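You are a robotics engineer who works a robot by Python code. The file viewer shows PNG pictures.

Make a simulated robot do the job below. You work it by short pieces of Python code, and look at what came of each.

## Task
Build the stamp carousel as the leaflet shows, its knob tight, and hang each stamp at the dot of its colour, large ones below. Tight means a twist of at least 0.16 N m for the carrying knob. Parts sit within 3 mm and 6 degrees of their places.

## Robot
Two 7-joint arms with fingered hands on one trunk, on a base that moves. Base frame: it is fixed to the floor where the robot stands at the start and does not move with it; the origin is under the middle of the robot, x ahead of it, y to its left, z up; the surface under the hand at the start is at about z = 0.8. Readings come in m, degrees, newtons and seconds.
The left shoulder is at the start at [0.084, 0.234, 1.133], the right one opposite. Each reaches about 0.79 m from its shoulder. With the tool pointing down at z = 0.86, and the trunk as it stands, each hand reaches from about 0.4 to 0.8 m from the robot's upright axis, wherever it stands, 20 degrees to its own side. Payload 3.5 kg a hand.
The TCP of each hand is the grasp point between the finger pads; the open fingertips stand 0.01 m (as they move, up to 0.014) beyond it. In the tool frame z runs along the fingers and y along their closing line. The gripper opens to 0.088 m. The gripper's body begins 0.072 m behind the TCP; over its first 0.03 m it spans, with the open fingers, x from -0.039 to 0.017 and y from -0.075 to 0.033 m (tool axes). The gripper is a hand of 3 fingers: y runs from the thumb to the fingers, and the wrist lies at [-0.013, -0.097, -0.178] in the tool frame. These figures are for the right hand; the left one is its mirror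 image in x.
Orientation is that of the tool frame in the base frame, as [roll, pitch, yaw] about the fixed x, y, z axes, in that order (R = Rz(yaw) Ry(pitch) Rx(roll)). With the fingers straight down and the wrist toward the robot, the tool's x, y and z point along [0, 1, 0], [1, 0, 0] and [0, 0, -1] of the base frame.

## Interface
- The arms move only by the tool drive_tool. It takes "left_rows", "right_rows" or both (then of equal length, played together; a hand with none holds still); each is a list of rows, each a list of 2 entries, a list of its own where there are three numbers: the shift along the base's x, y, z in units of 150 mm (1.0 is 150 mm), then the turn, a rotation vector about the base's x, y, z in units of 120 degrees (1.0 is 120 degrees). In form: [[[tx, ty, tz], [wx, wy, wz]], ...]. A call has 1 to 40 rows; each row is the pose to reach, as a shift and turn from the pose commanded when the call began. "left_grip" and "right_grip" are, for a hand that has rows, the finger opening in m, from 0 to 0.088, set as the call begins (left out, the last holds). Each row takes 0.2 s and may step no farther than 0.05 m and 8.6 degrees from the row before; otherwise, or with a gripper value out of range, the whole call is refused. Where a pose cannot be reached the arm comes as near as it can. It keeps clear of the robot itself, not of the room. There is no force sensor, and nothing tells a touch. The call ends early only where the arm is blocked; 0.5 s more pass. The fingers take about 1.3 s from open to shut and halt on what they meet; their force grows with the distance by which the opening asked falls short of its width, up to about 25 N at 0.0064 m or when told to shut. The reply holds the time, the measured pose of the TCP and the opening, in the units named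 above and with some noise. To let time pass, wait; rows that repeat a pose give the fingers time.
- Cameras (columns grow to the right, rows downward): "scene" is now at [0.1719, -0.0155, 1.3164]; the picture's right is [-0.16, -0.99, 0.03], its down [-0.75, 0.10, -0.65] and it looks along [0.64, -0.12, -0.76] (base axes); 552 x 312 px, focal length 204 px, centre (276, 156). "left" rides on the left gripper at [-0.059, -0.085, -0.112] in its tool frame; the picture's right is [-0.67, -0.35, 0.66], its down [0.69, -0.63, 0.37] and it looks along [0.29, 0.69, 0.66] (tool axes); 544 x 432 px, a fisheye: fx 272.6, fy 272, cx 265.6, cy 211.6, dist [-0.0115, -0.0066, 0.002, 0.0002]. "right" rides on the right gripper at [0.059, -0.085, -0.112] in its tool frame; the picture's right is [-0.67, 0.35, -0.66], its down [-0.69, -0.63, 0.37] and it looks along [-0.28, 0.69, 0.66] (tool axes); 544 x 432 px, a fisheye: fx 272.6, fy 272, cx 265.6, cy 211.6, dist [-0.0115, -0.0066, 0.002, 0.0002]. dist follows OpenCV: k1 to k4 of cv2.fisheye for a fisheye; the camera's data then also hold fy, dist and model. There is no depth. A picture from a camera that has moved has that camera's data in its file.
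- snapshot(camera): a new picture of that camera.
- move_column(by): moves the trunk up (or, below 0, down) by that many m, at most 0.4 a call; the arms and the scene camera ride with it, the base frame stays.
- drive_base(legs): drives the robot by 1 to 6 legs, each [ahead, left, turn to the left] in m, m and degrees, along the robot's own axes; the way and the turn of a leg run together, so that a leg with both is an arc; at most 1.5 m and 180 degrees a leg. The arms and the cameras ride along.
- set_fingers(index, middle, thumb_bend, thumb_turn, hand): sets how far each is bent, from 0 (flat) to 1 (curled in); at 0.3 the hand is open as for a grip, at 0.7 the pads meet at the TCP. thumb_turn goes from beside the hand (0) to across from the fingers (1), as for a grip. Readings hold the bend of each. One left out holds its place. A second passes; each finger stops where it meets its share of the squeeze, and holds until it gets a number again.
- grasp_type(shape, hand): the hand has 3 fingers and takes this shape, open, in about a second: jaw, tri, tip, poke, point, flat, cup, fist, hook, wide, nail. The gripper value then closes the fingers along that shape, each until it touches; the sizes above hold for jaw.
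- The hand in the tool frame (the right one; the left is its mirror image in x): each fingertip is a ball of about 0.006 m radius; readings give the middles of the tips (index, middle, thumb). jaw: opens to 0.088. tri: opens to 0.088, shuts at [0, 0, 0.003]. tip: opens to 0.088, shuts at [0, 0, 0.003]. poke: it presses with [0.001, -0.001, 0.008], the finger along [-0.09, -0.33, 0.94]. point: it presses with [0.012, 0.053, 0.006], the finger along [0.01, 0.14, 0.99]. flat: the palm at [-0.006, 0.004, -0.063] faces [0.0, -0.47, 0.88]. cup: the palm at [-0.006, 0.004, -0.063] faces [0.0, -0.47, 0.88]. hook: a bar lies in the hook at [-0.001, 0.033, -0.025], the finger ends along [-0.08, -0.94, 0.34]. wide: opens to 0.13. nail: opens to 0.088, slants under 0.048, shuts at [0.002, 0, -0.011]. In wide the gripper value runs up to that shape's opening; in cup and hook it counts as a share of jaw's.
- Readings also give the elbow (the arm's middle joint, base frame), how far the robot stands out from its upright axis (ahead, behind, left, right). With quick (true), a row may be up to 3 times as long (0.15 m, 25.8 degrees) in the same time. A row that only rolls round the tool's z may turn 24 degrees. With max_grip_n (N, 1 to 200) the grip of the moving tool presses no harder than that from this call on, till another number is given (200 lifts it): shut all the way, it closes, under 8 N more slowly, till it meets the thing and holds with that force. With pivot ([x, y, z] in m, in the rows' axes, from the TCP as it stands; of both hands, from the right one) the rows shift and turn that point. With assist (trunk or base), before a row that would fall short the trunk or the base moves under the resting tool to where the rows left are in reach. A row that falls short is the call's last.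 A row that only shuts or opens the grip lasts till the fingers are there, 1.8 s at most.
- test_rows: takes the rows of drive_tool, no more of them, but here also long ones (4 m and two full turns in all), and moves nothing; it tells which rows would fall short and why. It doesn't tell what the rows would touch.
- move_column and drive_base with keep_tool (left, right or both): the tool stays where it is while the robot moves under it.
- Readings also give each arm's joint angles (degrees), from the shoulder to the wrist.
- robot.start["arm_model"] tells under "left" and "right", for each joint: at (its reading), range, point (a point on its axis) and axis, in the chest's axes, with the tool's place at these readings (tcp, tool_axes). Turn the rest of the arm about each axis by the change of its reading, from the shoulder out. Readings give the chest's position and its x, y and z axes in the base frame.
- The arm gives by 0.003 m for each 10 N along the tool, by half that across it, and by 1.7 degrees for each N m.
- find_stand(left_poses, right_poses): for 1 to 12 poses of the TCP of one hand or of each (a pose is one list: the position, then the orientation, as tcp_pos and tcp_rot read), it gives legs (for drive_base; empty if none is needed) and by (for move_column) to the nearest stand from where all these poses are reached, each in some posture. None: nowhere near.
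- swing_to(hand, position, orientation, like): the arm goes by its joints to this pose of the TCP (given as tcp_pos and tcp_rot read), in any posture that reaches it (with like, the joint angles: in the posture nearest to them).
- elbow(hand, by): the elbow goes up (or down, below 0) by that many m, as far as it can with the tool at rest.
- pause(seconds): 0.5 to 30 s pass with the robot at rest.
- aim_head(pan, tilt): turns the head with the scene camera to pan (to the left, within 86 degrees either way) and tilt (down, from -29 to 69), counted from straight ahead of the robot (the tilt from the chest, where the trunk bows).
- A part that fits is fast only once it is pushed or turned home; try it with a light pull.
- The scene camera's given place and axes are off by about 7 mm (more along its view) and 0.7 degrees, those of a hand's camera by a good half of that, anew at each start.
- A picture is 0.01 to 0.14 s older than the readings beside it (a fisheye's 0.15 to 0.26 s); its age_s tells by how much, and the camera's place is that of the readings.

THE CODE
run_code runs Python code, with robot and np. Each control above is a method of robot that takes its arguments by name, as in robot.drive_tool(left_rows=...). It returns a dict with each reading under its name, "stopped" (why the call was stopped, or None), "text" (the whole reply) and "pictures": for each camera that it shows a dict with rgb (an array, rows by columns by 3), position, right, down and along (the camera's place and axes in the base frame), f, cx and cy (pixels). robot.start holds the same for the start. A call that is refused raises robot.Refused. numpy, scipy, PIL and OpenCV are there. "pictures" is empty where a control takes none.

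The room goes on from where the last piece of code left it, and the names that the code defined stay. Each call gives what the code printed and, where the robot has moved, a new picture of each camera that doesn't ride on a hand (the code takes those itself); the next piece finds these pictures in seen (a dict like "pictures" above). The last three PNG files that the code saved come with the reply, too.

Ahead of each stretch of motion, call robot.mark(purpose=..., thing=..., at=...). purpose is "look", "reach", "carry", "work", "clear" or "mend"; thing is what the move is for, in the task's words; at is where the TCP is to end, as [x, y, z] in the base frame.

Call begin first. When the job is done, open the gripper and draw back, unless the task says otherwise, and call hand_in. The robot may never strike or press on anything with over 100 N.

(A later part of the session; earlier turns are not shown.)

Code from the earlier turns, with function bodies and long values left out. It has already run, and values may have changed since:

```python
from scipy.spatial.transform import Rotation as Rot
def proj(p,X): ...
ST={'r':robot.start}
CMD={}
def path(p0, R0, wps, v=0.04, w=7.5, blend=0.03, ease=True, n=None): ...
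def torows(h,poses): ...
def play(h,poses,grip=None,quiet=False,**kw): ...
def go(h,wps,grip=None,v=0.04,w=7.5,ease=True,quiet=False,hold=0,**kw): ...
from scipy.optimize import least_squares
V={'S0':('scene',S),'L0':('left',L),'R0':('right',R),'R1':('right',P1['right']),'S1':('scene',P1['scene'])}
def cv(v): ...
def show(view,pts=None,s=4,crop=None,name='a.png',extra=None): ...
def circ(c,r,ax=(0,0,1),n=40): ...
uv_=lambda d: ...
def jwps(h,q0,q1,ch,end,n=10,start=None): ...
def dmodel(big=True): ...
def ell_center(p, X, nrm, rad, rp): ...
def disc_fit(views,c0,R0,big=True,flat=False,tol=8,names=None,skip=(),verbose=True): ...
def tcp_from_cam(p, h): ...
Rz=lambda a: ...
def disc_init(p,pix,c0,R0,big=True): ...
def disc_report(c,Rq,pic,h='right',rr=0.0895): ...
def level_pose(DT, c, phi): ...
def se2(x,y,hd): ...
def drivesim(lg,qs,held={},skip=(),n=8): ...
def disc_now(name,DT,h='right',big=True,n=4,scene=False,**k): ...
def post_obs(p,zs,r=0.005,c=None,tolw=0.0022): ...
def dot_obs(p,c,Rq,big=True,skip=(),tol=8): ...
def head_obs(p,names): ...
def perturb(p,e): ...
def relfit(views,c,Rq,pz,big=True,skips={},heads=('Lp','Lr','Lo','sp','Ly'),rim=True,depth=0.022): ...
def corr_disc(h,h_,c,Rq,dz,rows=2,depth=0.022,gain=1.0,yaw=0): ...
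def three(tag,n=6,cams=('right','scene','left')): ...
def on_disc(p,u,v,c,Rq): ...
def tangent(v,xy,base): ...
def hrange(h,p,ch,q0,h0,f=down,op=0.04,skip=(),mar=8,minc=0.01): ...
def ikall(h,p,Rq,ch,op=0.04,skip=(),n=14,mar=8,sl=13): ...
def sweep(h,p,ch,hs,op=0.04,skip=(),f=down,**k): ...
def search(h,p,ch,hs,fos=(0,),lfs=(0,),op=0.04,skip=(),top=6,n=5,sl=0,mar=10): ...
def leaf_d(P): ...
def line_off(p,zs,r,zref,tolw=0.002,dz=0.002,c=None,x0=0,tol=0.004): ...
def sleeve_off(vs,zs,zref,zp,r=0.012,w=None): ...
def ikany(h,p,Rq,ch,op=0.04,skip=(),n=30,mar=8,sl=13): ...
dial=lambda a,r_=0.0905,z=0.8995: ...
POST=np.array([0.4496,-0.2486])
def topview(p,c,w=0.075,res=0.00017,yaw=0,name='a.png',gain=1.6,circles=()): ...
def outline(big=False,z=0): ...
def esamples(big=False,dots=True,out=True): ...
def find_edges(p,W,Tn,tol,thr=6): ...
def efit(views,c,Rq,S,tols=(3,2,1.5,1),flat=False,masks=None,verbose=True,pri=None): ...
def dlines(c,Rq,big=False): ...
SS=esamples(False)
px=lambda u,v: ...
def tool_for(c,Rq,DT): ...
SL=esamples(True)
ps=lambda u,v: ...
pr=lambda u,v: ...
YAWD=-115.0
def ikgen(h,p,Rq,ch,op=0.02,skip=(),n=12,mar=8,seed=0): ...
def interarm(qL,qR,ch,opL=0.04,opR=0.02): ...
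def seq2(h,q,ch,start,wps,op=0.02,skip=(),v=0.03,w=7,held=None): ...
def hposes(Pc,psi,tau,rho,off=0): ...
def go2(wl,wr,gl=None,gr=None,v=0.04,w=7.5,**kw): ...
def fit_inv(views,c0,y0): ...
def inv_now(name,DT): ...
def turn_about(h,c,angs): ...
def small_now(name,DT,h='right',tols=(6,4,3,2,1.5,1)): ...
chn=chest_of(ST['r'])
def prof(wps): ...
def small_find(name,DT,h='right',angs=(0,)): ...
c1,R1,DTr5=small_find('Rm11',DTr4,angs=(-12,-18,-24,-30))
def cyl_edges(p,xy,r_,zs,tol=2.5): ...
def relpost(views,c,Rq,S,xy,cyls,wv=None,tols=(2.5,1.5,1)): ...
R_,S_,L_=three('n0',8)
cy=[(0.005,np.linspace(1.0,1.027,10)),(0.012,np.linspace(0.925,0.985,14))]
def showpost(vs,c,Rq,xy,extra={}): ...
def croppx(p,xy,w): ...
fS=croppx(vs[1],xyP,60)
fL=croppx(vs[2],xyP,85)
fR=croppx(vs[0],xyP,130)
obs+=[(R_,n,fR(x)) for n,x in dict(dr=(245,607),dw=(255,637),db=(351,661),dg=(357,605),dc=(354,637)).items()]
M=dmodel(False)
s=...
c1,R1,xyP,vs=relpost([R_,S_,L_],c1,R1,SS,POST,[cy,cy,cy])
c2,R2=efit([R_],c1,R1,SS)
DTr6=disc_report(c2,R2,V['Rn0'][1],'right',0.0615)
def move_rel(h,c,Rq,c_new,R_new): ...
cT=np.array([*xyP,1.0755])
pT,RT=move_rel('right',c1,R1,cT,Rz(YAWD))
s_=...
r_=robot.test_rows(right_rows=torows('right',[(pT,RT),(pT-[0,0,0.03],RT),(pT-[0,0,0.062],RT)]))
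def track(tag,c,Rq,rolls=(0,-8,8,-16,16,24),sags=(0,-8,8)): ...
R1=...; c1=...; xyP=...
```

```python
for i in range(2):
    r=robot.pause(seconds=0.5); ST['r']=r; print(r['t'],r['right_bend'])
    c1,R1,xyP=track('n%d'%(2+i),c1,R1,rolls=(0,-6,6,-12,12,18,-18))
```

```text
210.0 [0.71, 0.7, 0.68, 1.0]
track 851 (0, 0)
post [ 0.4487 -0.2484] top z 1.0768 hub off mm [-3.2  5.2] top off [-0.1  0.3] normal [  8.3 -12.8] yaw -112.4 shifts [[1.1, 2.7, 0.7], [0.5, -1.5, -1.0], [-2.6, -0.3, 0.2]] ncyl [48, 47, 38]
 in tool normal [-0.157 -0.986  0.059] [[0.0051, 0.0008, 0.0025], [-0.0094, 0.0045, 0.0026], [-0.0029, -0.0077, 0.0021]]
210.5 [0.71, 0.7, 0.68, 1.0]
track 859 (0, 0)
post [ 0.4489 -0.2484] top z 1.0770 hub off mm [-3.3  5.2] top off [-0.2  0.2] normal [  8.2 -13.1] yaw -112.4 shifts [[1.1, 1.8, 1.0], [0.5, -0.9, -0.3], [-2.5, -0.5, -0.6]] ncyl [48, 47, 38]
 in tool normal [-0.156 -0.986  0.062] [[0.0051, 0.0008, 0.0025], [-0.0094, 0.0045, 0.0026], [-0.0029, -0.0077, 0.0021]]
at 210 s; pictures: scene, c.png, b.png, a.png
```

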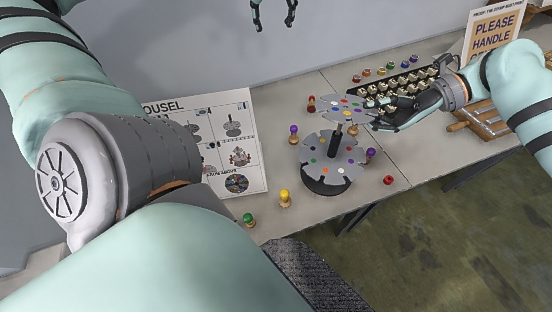

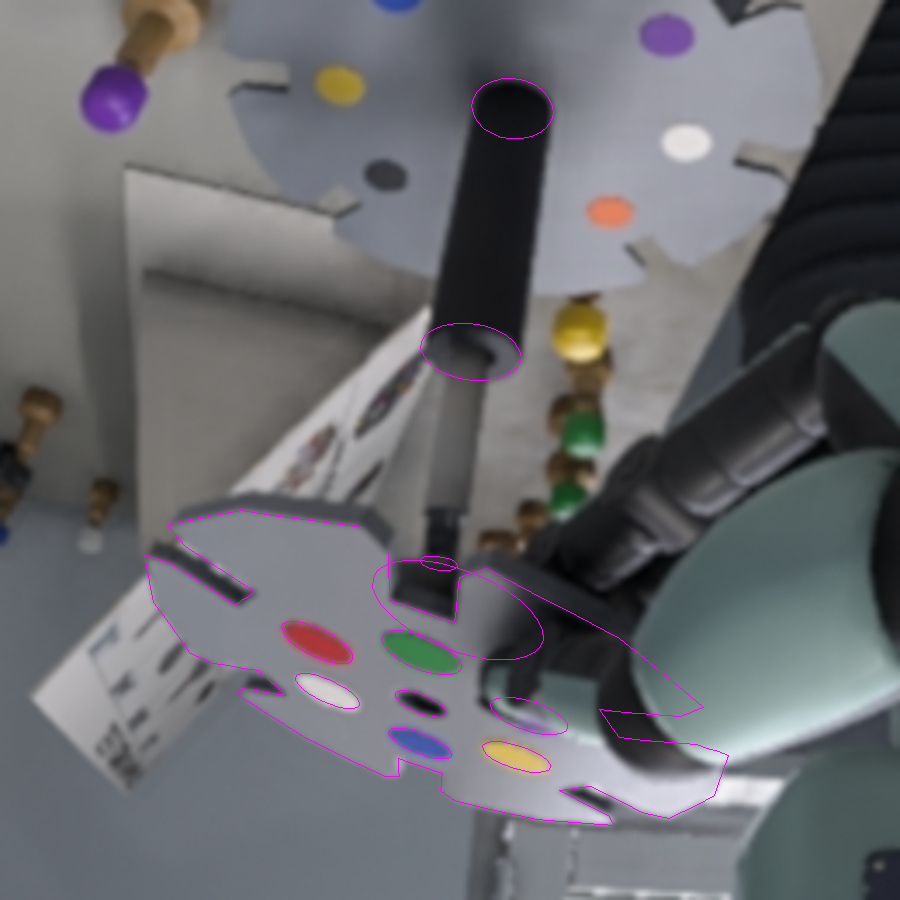

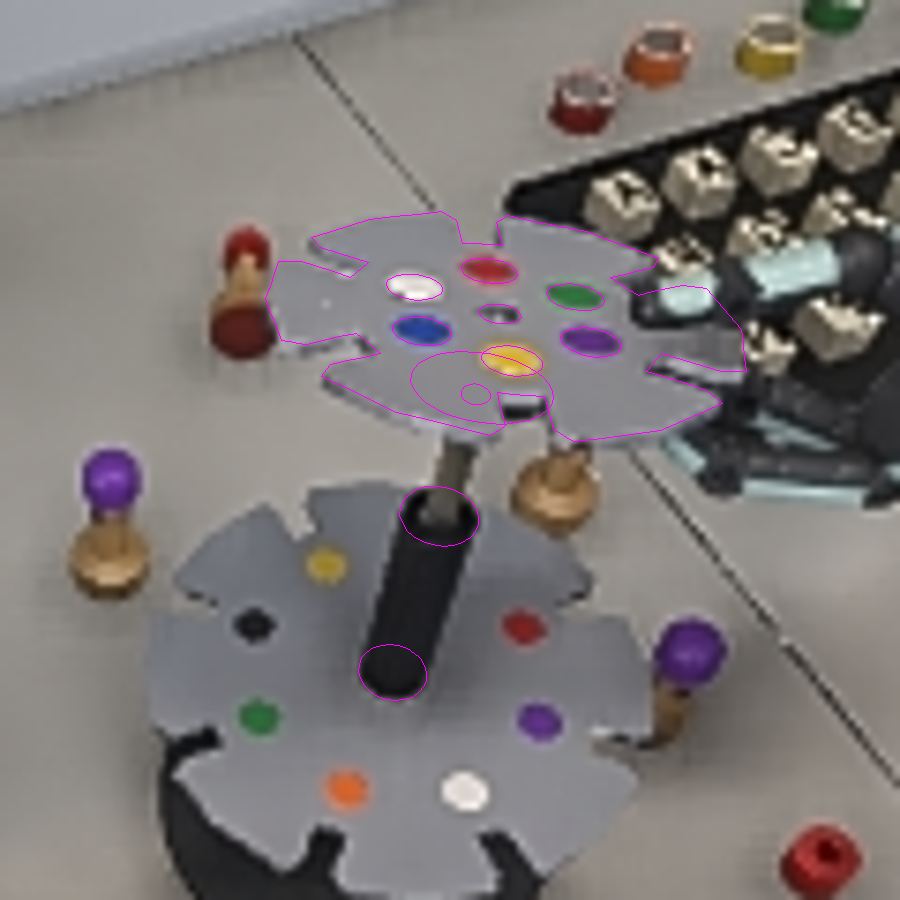

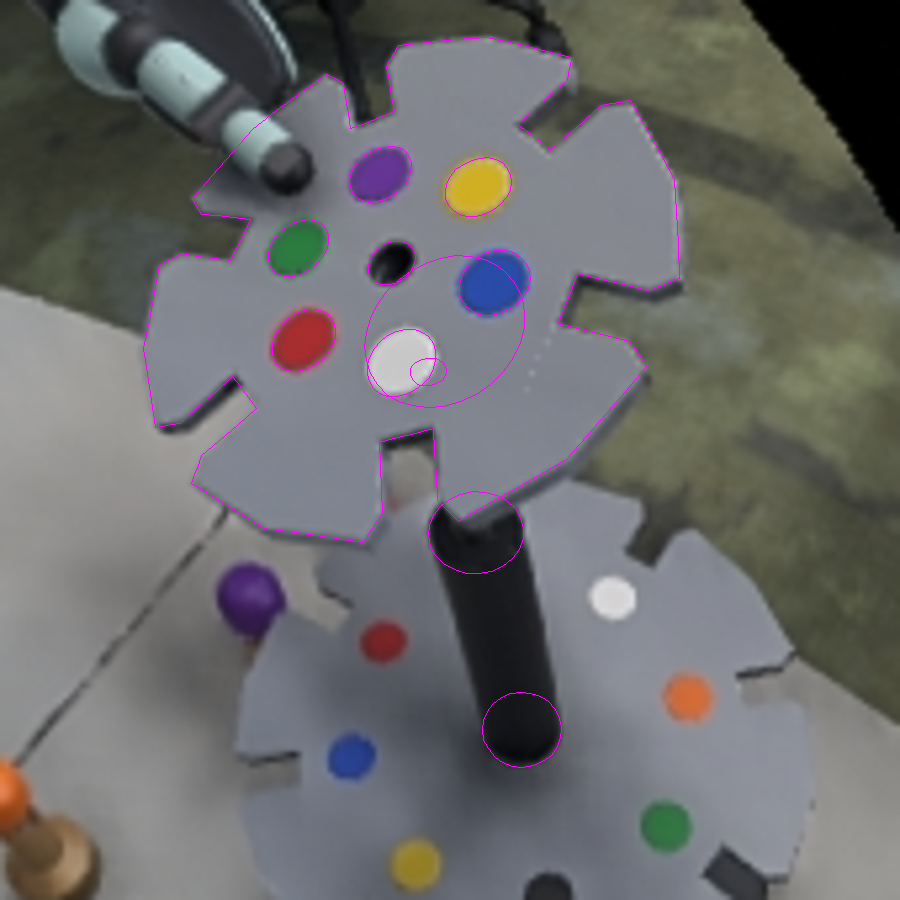

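```python
cT=np.array([*xyP,1.0735]); pT,RT=move_rel('right',c1,R1,cT,Rz(YAWD))
r=go('right',[(pT,RT)],w=3.5,hold=1)
c1,R1,xyP=track('n4',cT,Rz(YAWD),rolls=(0,-6,6,-12,12,18,-18))
```

```text
right t 212.3 [0.4171, -0.2725, 1.0685] [-86.6, 8.5, -57.8] open 0.0003 J [77.1, 16.0, -49.9, 68.4, 145.4, -95.8, 151.4] elb [0.0327, -0.2013, 1.1053]
  err mm [-1.6 -0.5  0.3] deg 0.39
track 866 (0, 0)
post [ 0.449  -0.2485] top z 1.0729 hub off mm [-3.5  2.9] top off [-1.2  1.4] normal [ 5.9 -4.1] yaw -112.1 shifts [[1.0, 2.7, 0.8], [0.6, -1.7, -0.8], [-3.1, -0.2, -0.0]] ncyl [47, 42, 37]
 in tool normal [-0.036 -0.993  0.11 ] [[0.0041, 0.0022, 0.0037], [-0.0098, 0.0027, 0.0021], [-0.0002, -0.0078, 0.002]]
at 212 s; pictures: scene, c.png, b.png, a.png
```

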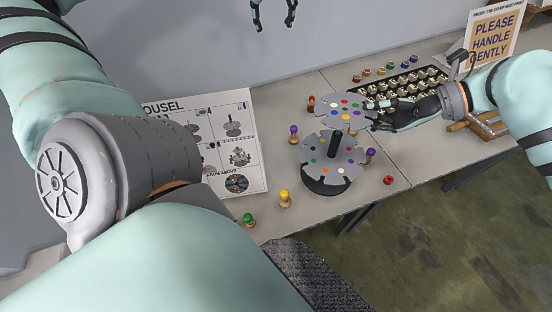

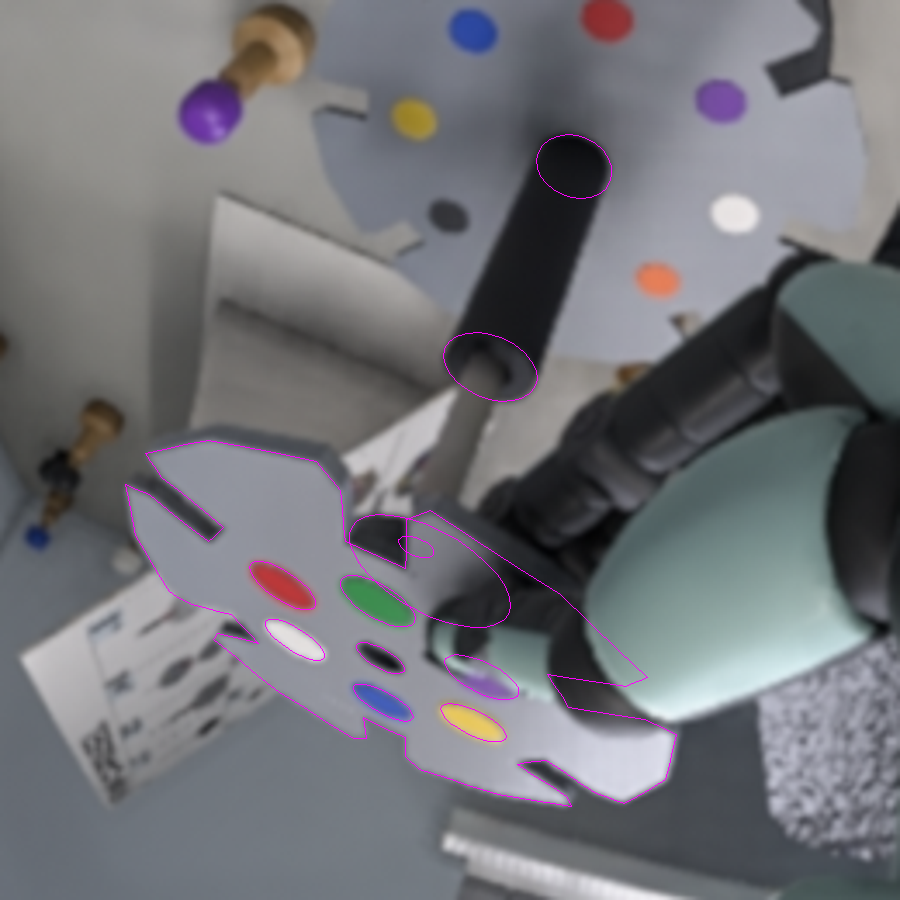

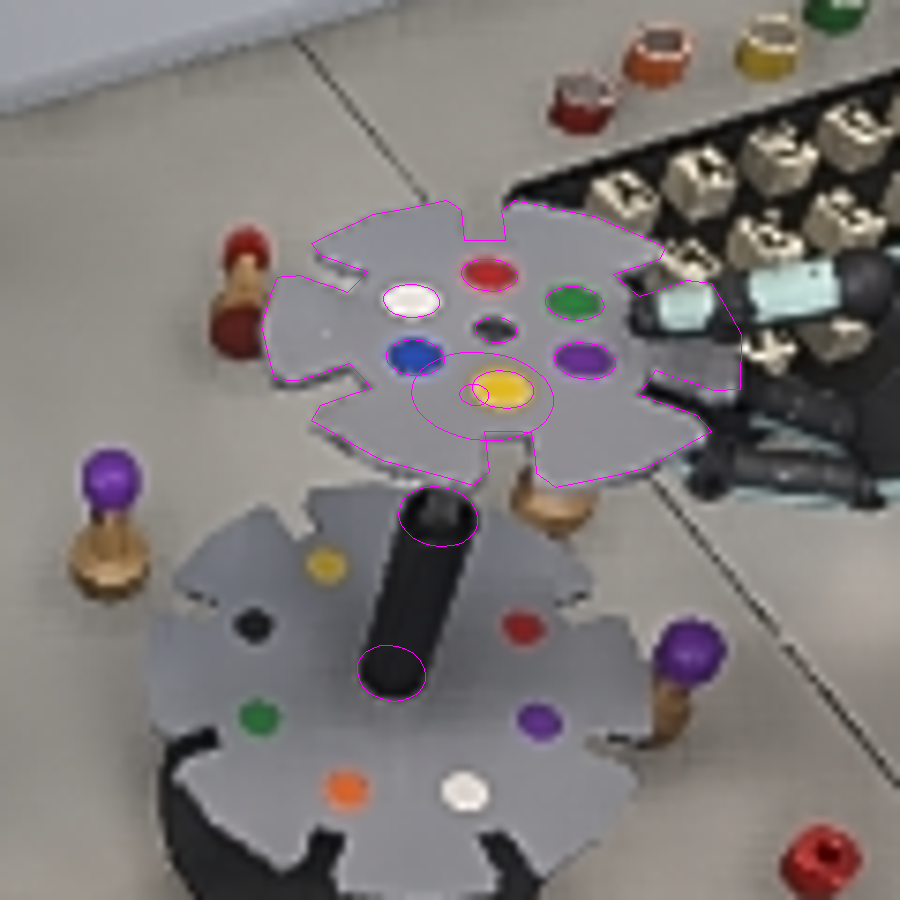

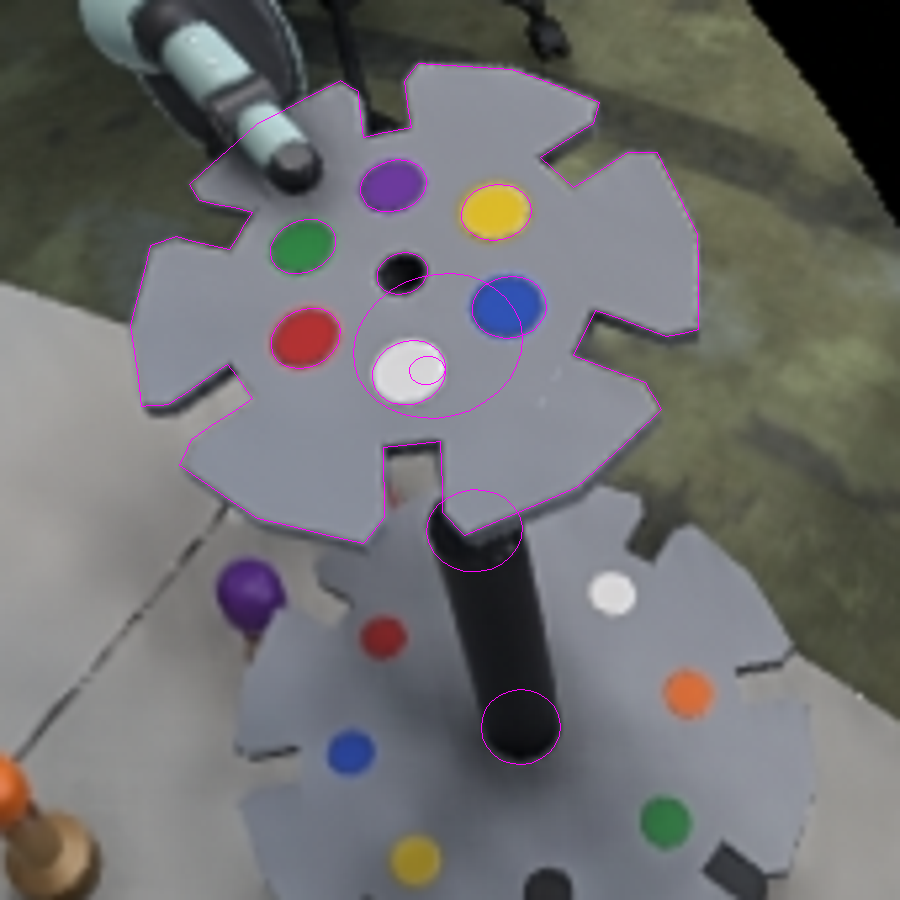

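```python
def fix(c,Rq,xy,zhub,gain=1.0,rows=3,yaw=True):
    dR=Rot.from_rotvec((Rz(YAWD)*Rq.inv()).as_rotvec()*[gain,gain,1 if yaw else 0]); Rn=dR*Rq
    cn=np.array([*xy,zhub])+Rn.apply([0,0,0.022]); pT,RT=move_rel('right',c,Rq,cn,Rn)
    play('right',path(*CMD['right'],[(pT,RT)],ease=False,n=rows)+[(pT,RT)]); return cn,Rn
cT,RTd=fix(c1,R1,xyP,1.0485,gain=0.8)
c1,R1,xyP=track('n5',cT,RTd,rolls=(0,-6,6,-12,12,18,-18))
```

```text
right t 213.2 [0.4182, -0.2721, 1.0651] [-84.3, 3.6, -60.7] open 0.0003 J [72.8, 17.2, -48.0, 74.1, 138.3, -88.4, 148.3] elb [0.0179, -0.1944, 1.0893]
  err mm [-1.3  0.3  0.3] deg 0.25
track 869 (0, 0)
post [ 0.4486 -0.2484] top z 1.0706 hub off mm [0.6 0.1] top off [ 1.3 -0.4] normal [ 1.7 -1.5] yaw -114.7 shifts [[1.5, 1.8, 1.4], [0.3, -1.2, -0.2], [-3.0, -0.3, -1.1]] ncyl [45, 42, 28]
 in tool normal [-0.027 -0.993  0.115] [[0.0041, 0.0022, 0.0037], [-0.0098, 0.0027, 0.0021], [-0.0002, -0.0078, 0.002]]
at 213 s; pictures: scene, c.png, b.png, a.png
```

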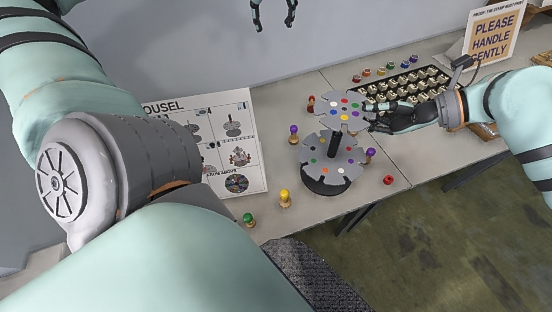

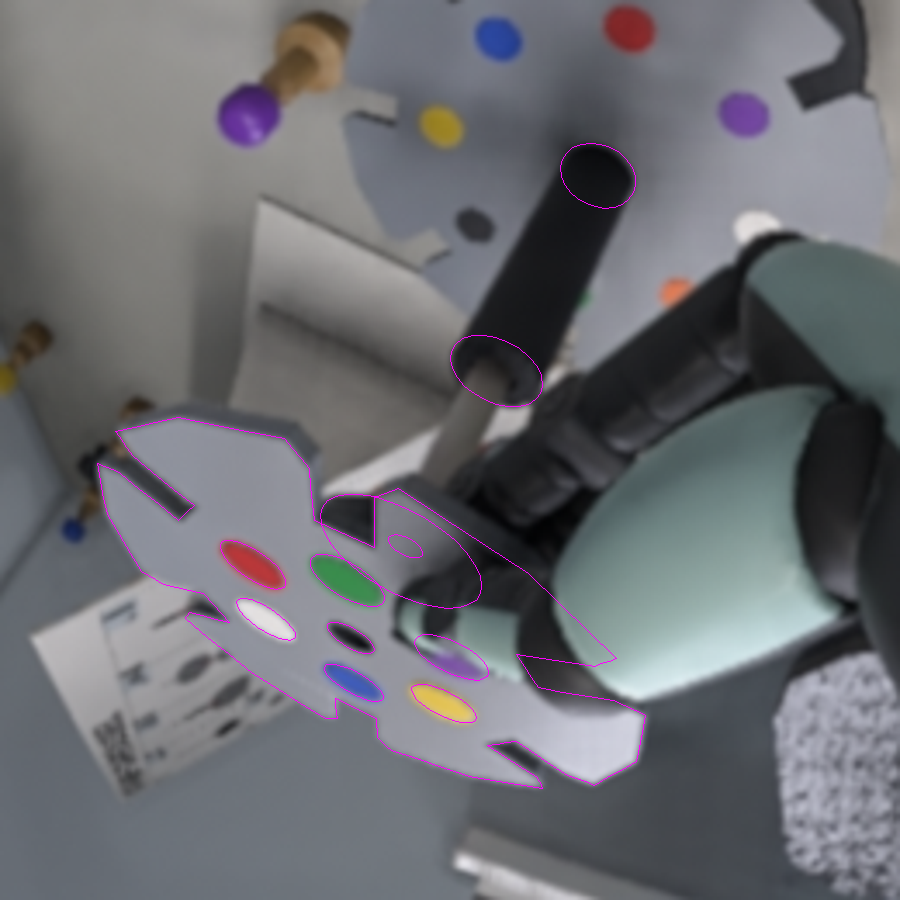

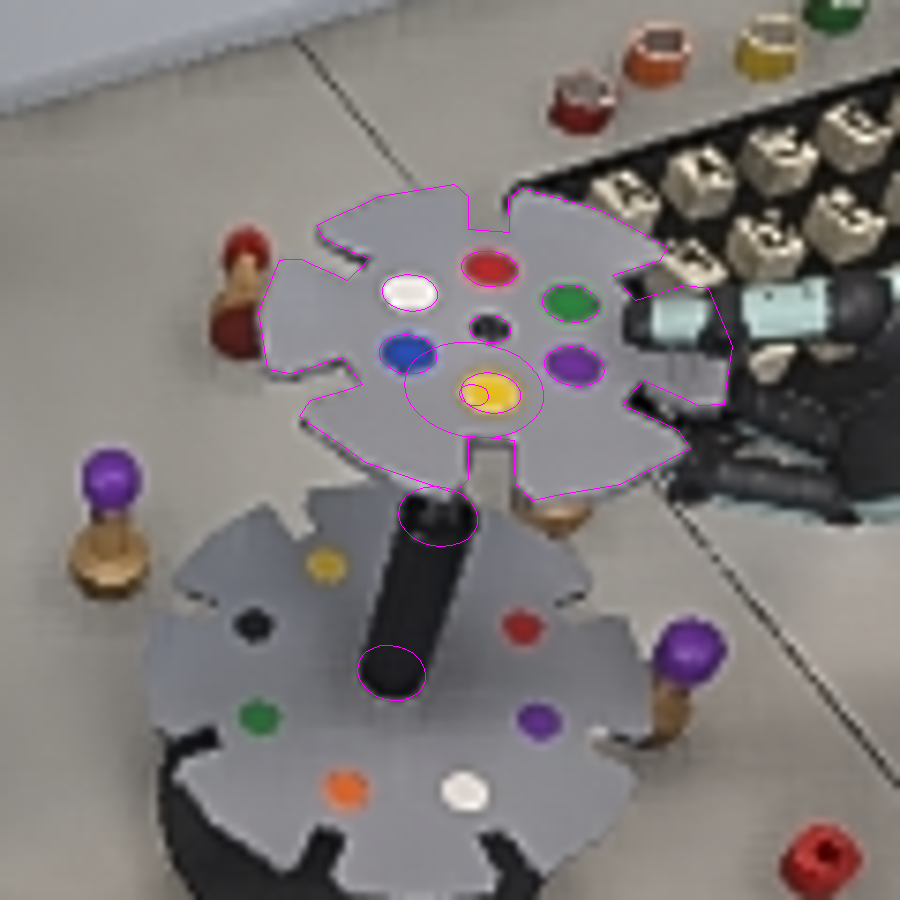

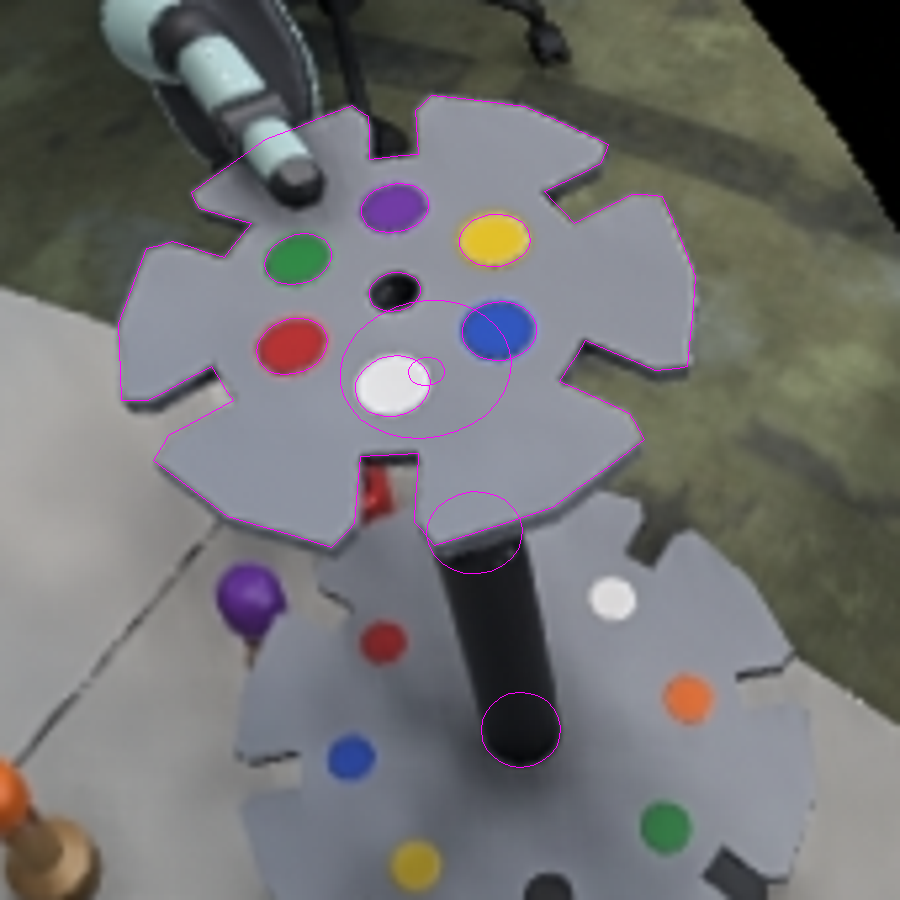

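```python
cT,RTd=fix(c1,R1,xyP+[0.0002,0],1.0365,gain=0.6,rows=4)
c1,R1,xyP=track('n6',cT,RTd,rolls=(0,-6,6,-12,12,18,-18))
```

```text
right t 214.2 [0.4175, -0.2727, 1.0516] [-83.8, 2.3, -60.6] open 0.0003 J [70.9, 16.9, -48.0, 74.4, 136.6, -87.3, 145.8] elb [0.0179, -0.1909, 1.0777]
  err mm [-1.2 -0.5 -0.9] deg 0.45
track 727 (0, -6)
post [ 0.4485 -0.2485] top z 1.0582 hub off mm [ 0.4 -0.3] top off [ 0.7 -0.5] normal [ 0.7 -0.5] yaw -114.7 shifts [[1.7, 1.6, 2.1], [0.1, -1.2, 0.1], [-2.3, -0.2, -2.4]] ncyl [33, 38, 27]
 in tool normal [-0.025 -0.993  0.115] [[0.0041, 0.0022, 0.0037], [-0.0098, 0.0027, 0.0021], [-0.0002, -0.0078, 0.002]]
at 214 s; pictures: scene, c.png, b.png, a.png
```

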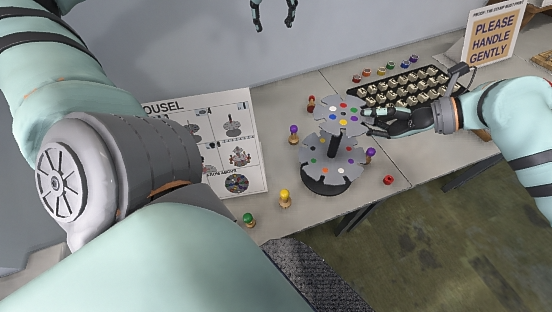

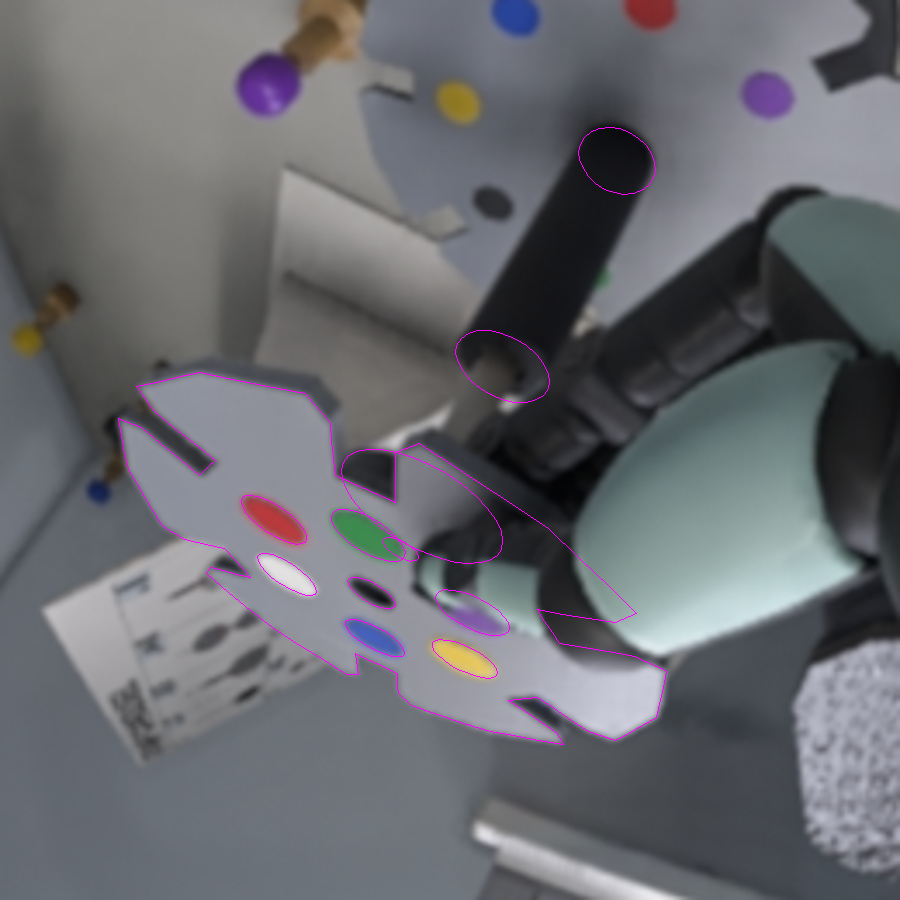

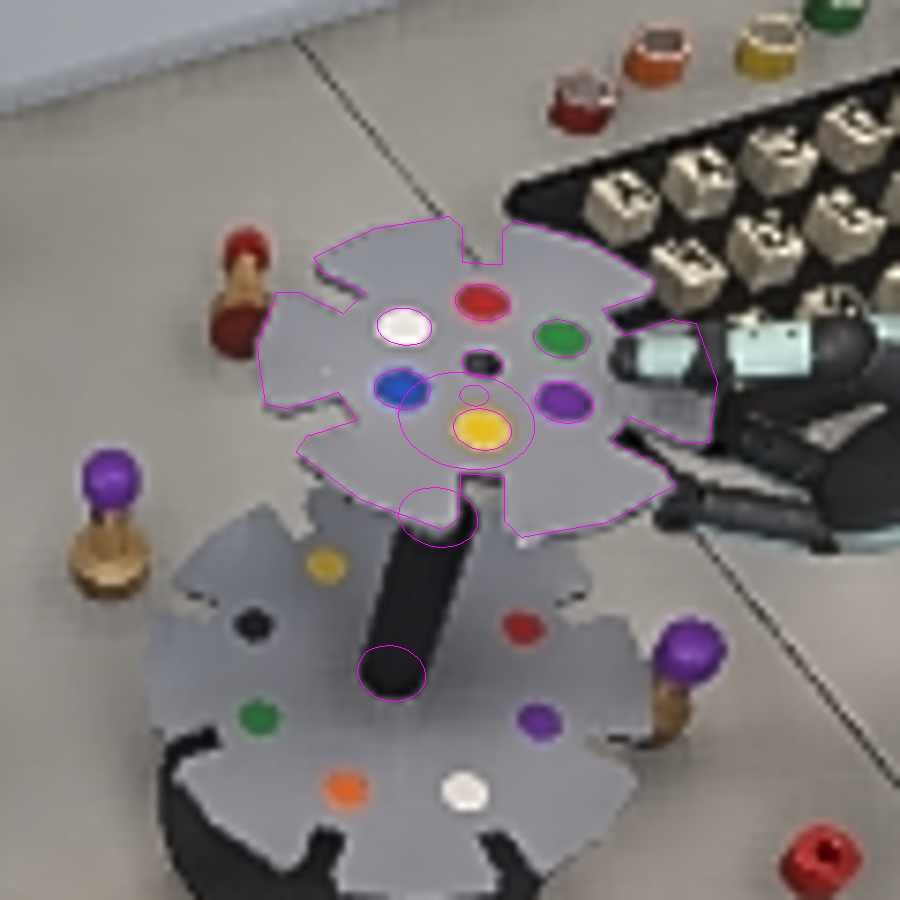

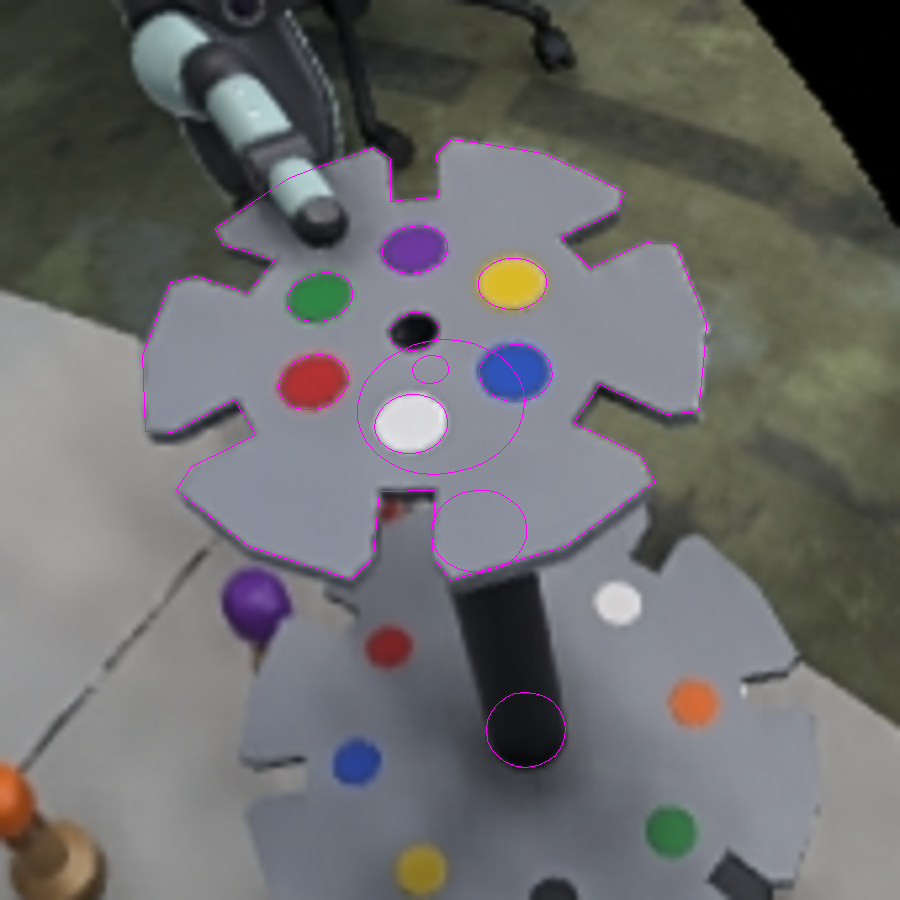

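```python
cT,RTd=fix(c1,R1,xyP+[0.0002,0],1.020,gain=0.7,rows=5)
c1,R1,xyP=track('n7',cT,RTd,rolls=(0,-6,6,-12,12,18,-18))
```

```text
right t 215.9 [0.417, -0.273, 1.0349] [-83.3, 1.6, -61.1] open 0.0003 J [68.7, 16.6, -48.2, 74.7, 134.7, -85.8, 143.6] elb [0.0169, -0.1827, 1.0647]
  err mm [-1.2 -1.4 -1.3] deg 0.17
track 854 (0, 0)
post [ 0.4482 -0.2478] top z 1.0427 hub off mm [ 0.3 -0.1] top off [ 0.7 -0.5] normal [ 0.8 -1.3] yaw -115.7 shifts [[1.2, 1.4, 0.9], [0.4, -1.3, -0.5], [-3.3, -0.0, -0.3]] ncyl [26, 35, 24]
 in tool normal [-0.004 -0.993  0.12 ] [[0.0041, 0.0022, 0.0037], [-0.0098, 0.0027, 0.0021], [-0.0002, -0.0078, 0.002]]
at 216 s; pictures: scene, c.png, b.png, a.png
```

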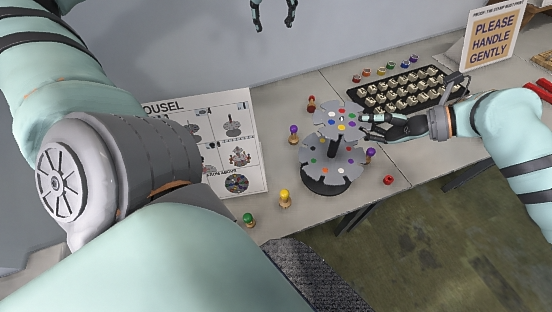

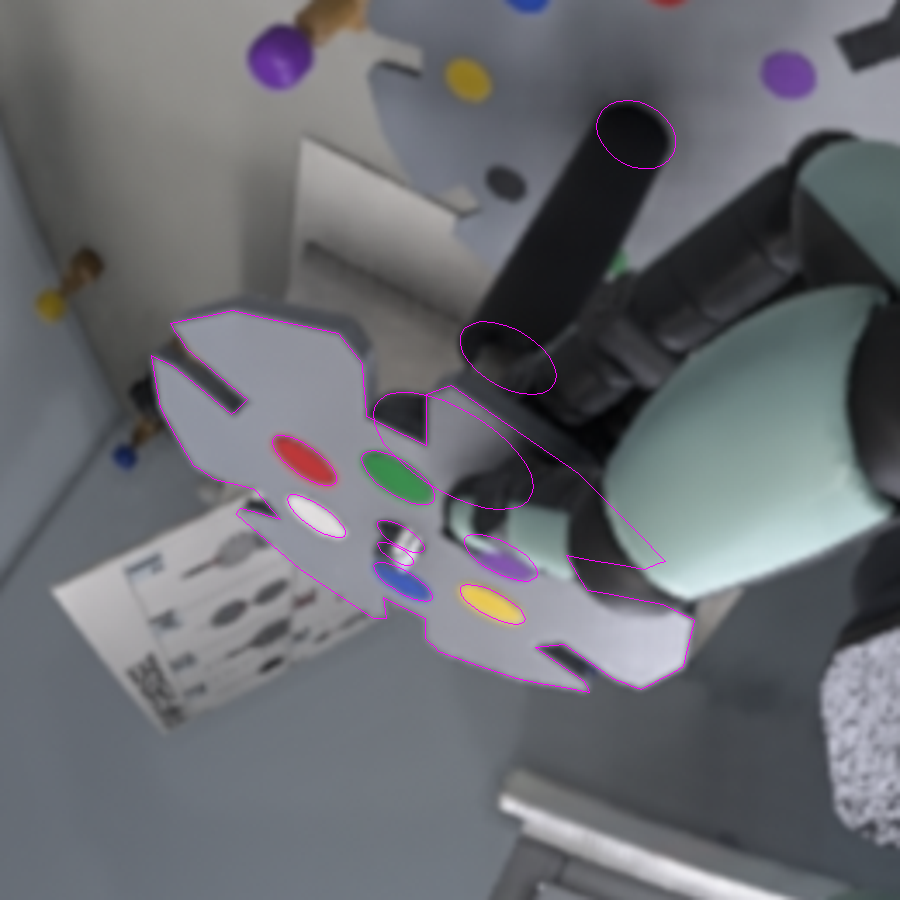

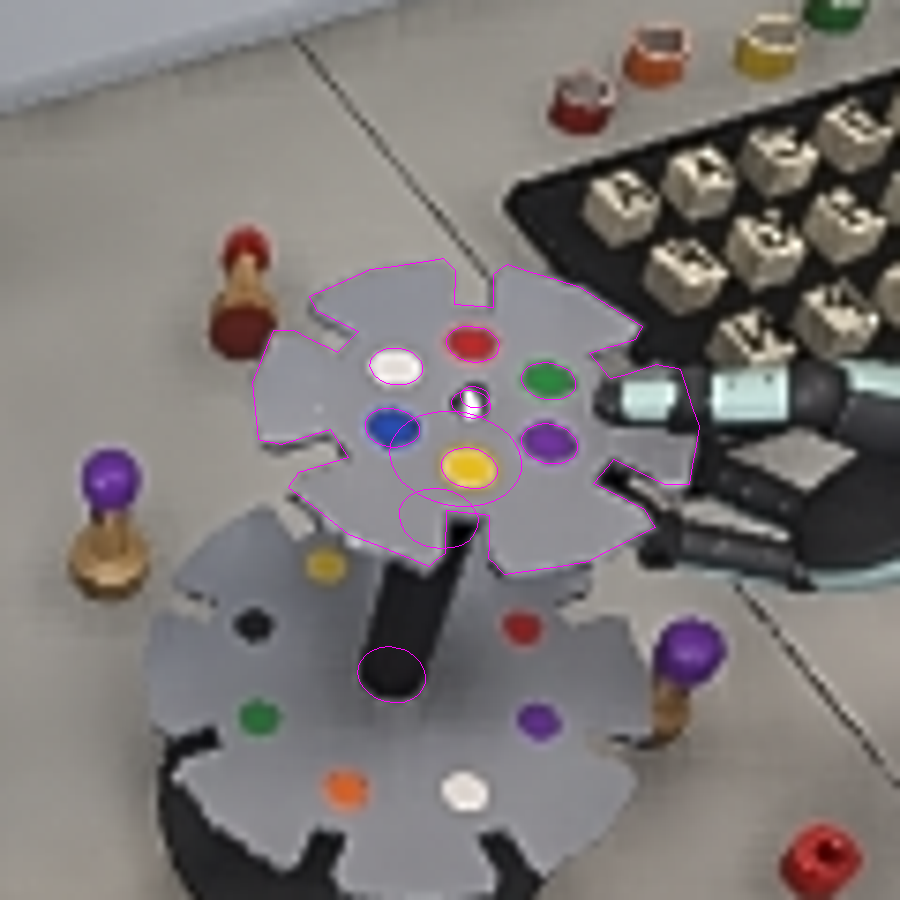

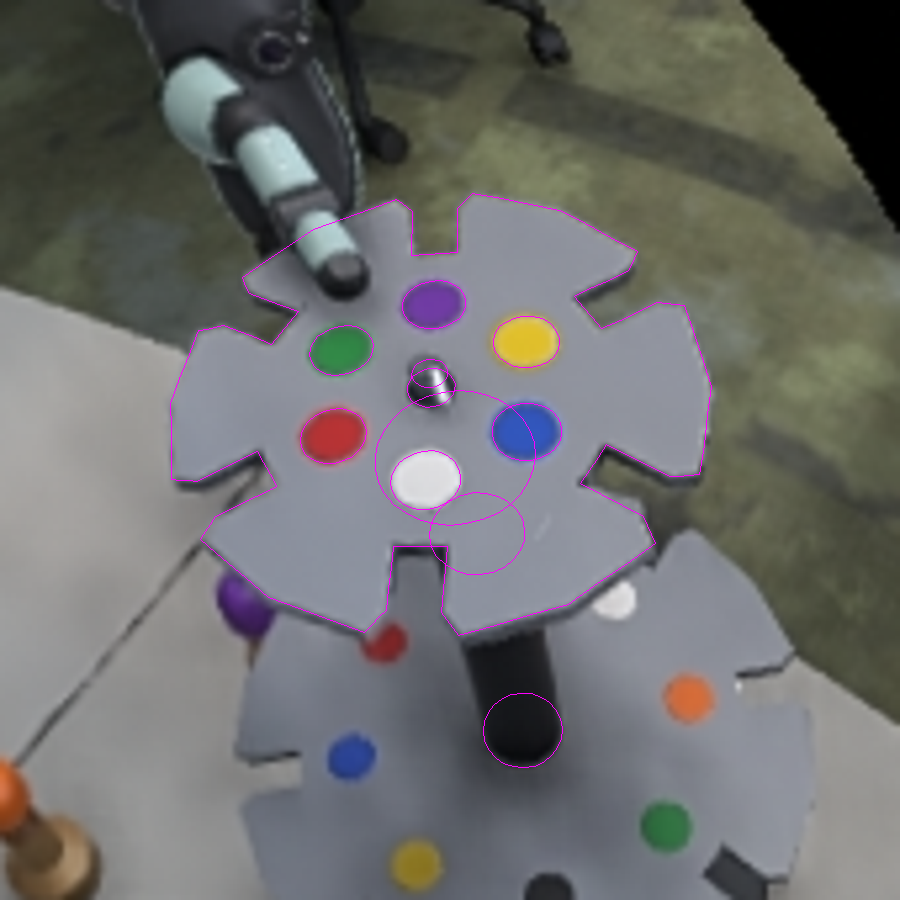

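```python
cT,RTd=fix(c1,R1,xyP+[0.0003,0.0001],0.9930,gain=0.6,rows=7)
c1,R1,xyP=track('n8',cT,RTd,rolls=(0,-6,6,-12,12,18,-18))
cD,RD=efit([cv('Ln8'),cv('Sn8')],np.array([*xyP,0.901]),Rz(YAWD),SL,flat=True)
```

```text
right t 217.7 [0.4158, -0.2722, 1.0147] [-82.9, 0.4, -60.6] open 0.0003 J [66.8, 15.2, -48.4, 72.0, 133.6, -85.6, 139.2] elb [0.0209, -0.1786, 1.0549]
  err mm [-2.5 -0.6  6.2] deg 0.48
track 571 (8, 0)
post [ 0.4487 -0.2478] top z 1.0288 hub off mm [ 1.  -0.5] top off [ 0.  -1.4] normal [-2.5 -2.2] yaw -116.0 shifts [[1.0, 1.0, 5.3], [0.6, -1.0, -1.2], [-2.4, 0.0, -0.3]] ncyl [26, 35, 20]
 in tool normal [ 0.006 -0.998  0.064] [[0.0041, -0.0042, 0.0004], [-0.0077, -0.003, 0.0001], [0.0004, -0.0141, 0.0025]]
efit [ 0.4495 -0.2494  0.9006] normal [0.2 0. ] yaw -114.8 n 670 inl 544 med 0.23
at 218 s; pictures: scene, c.png, b.png, a.png
```

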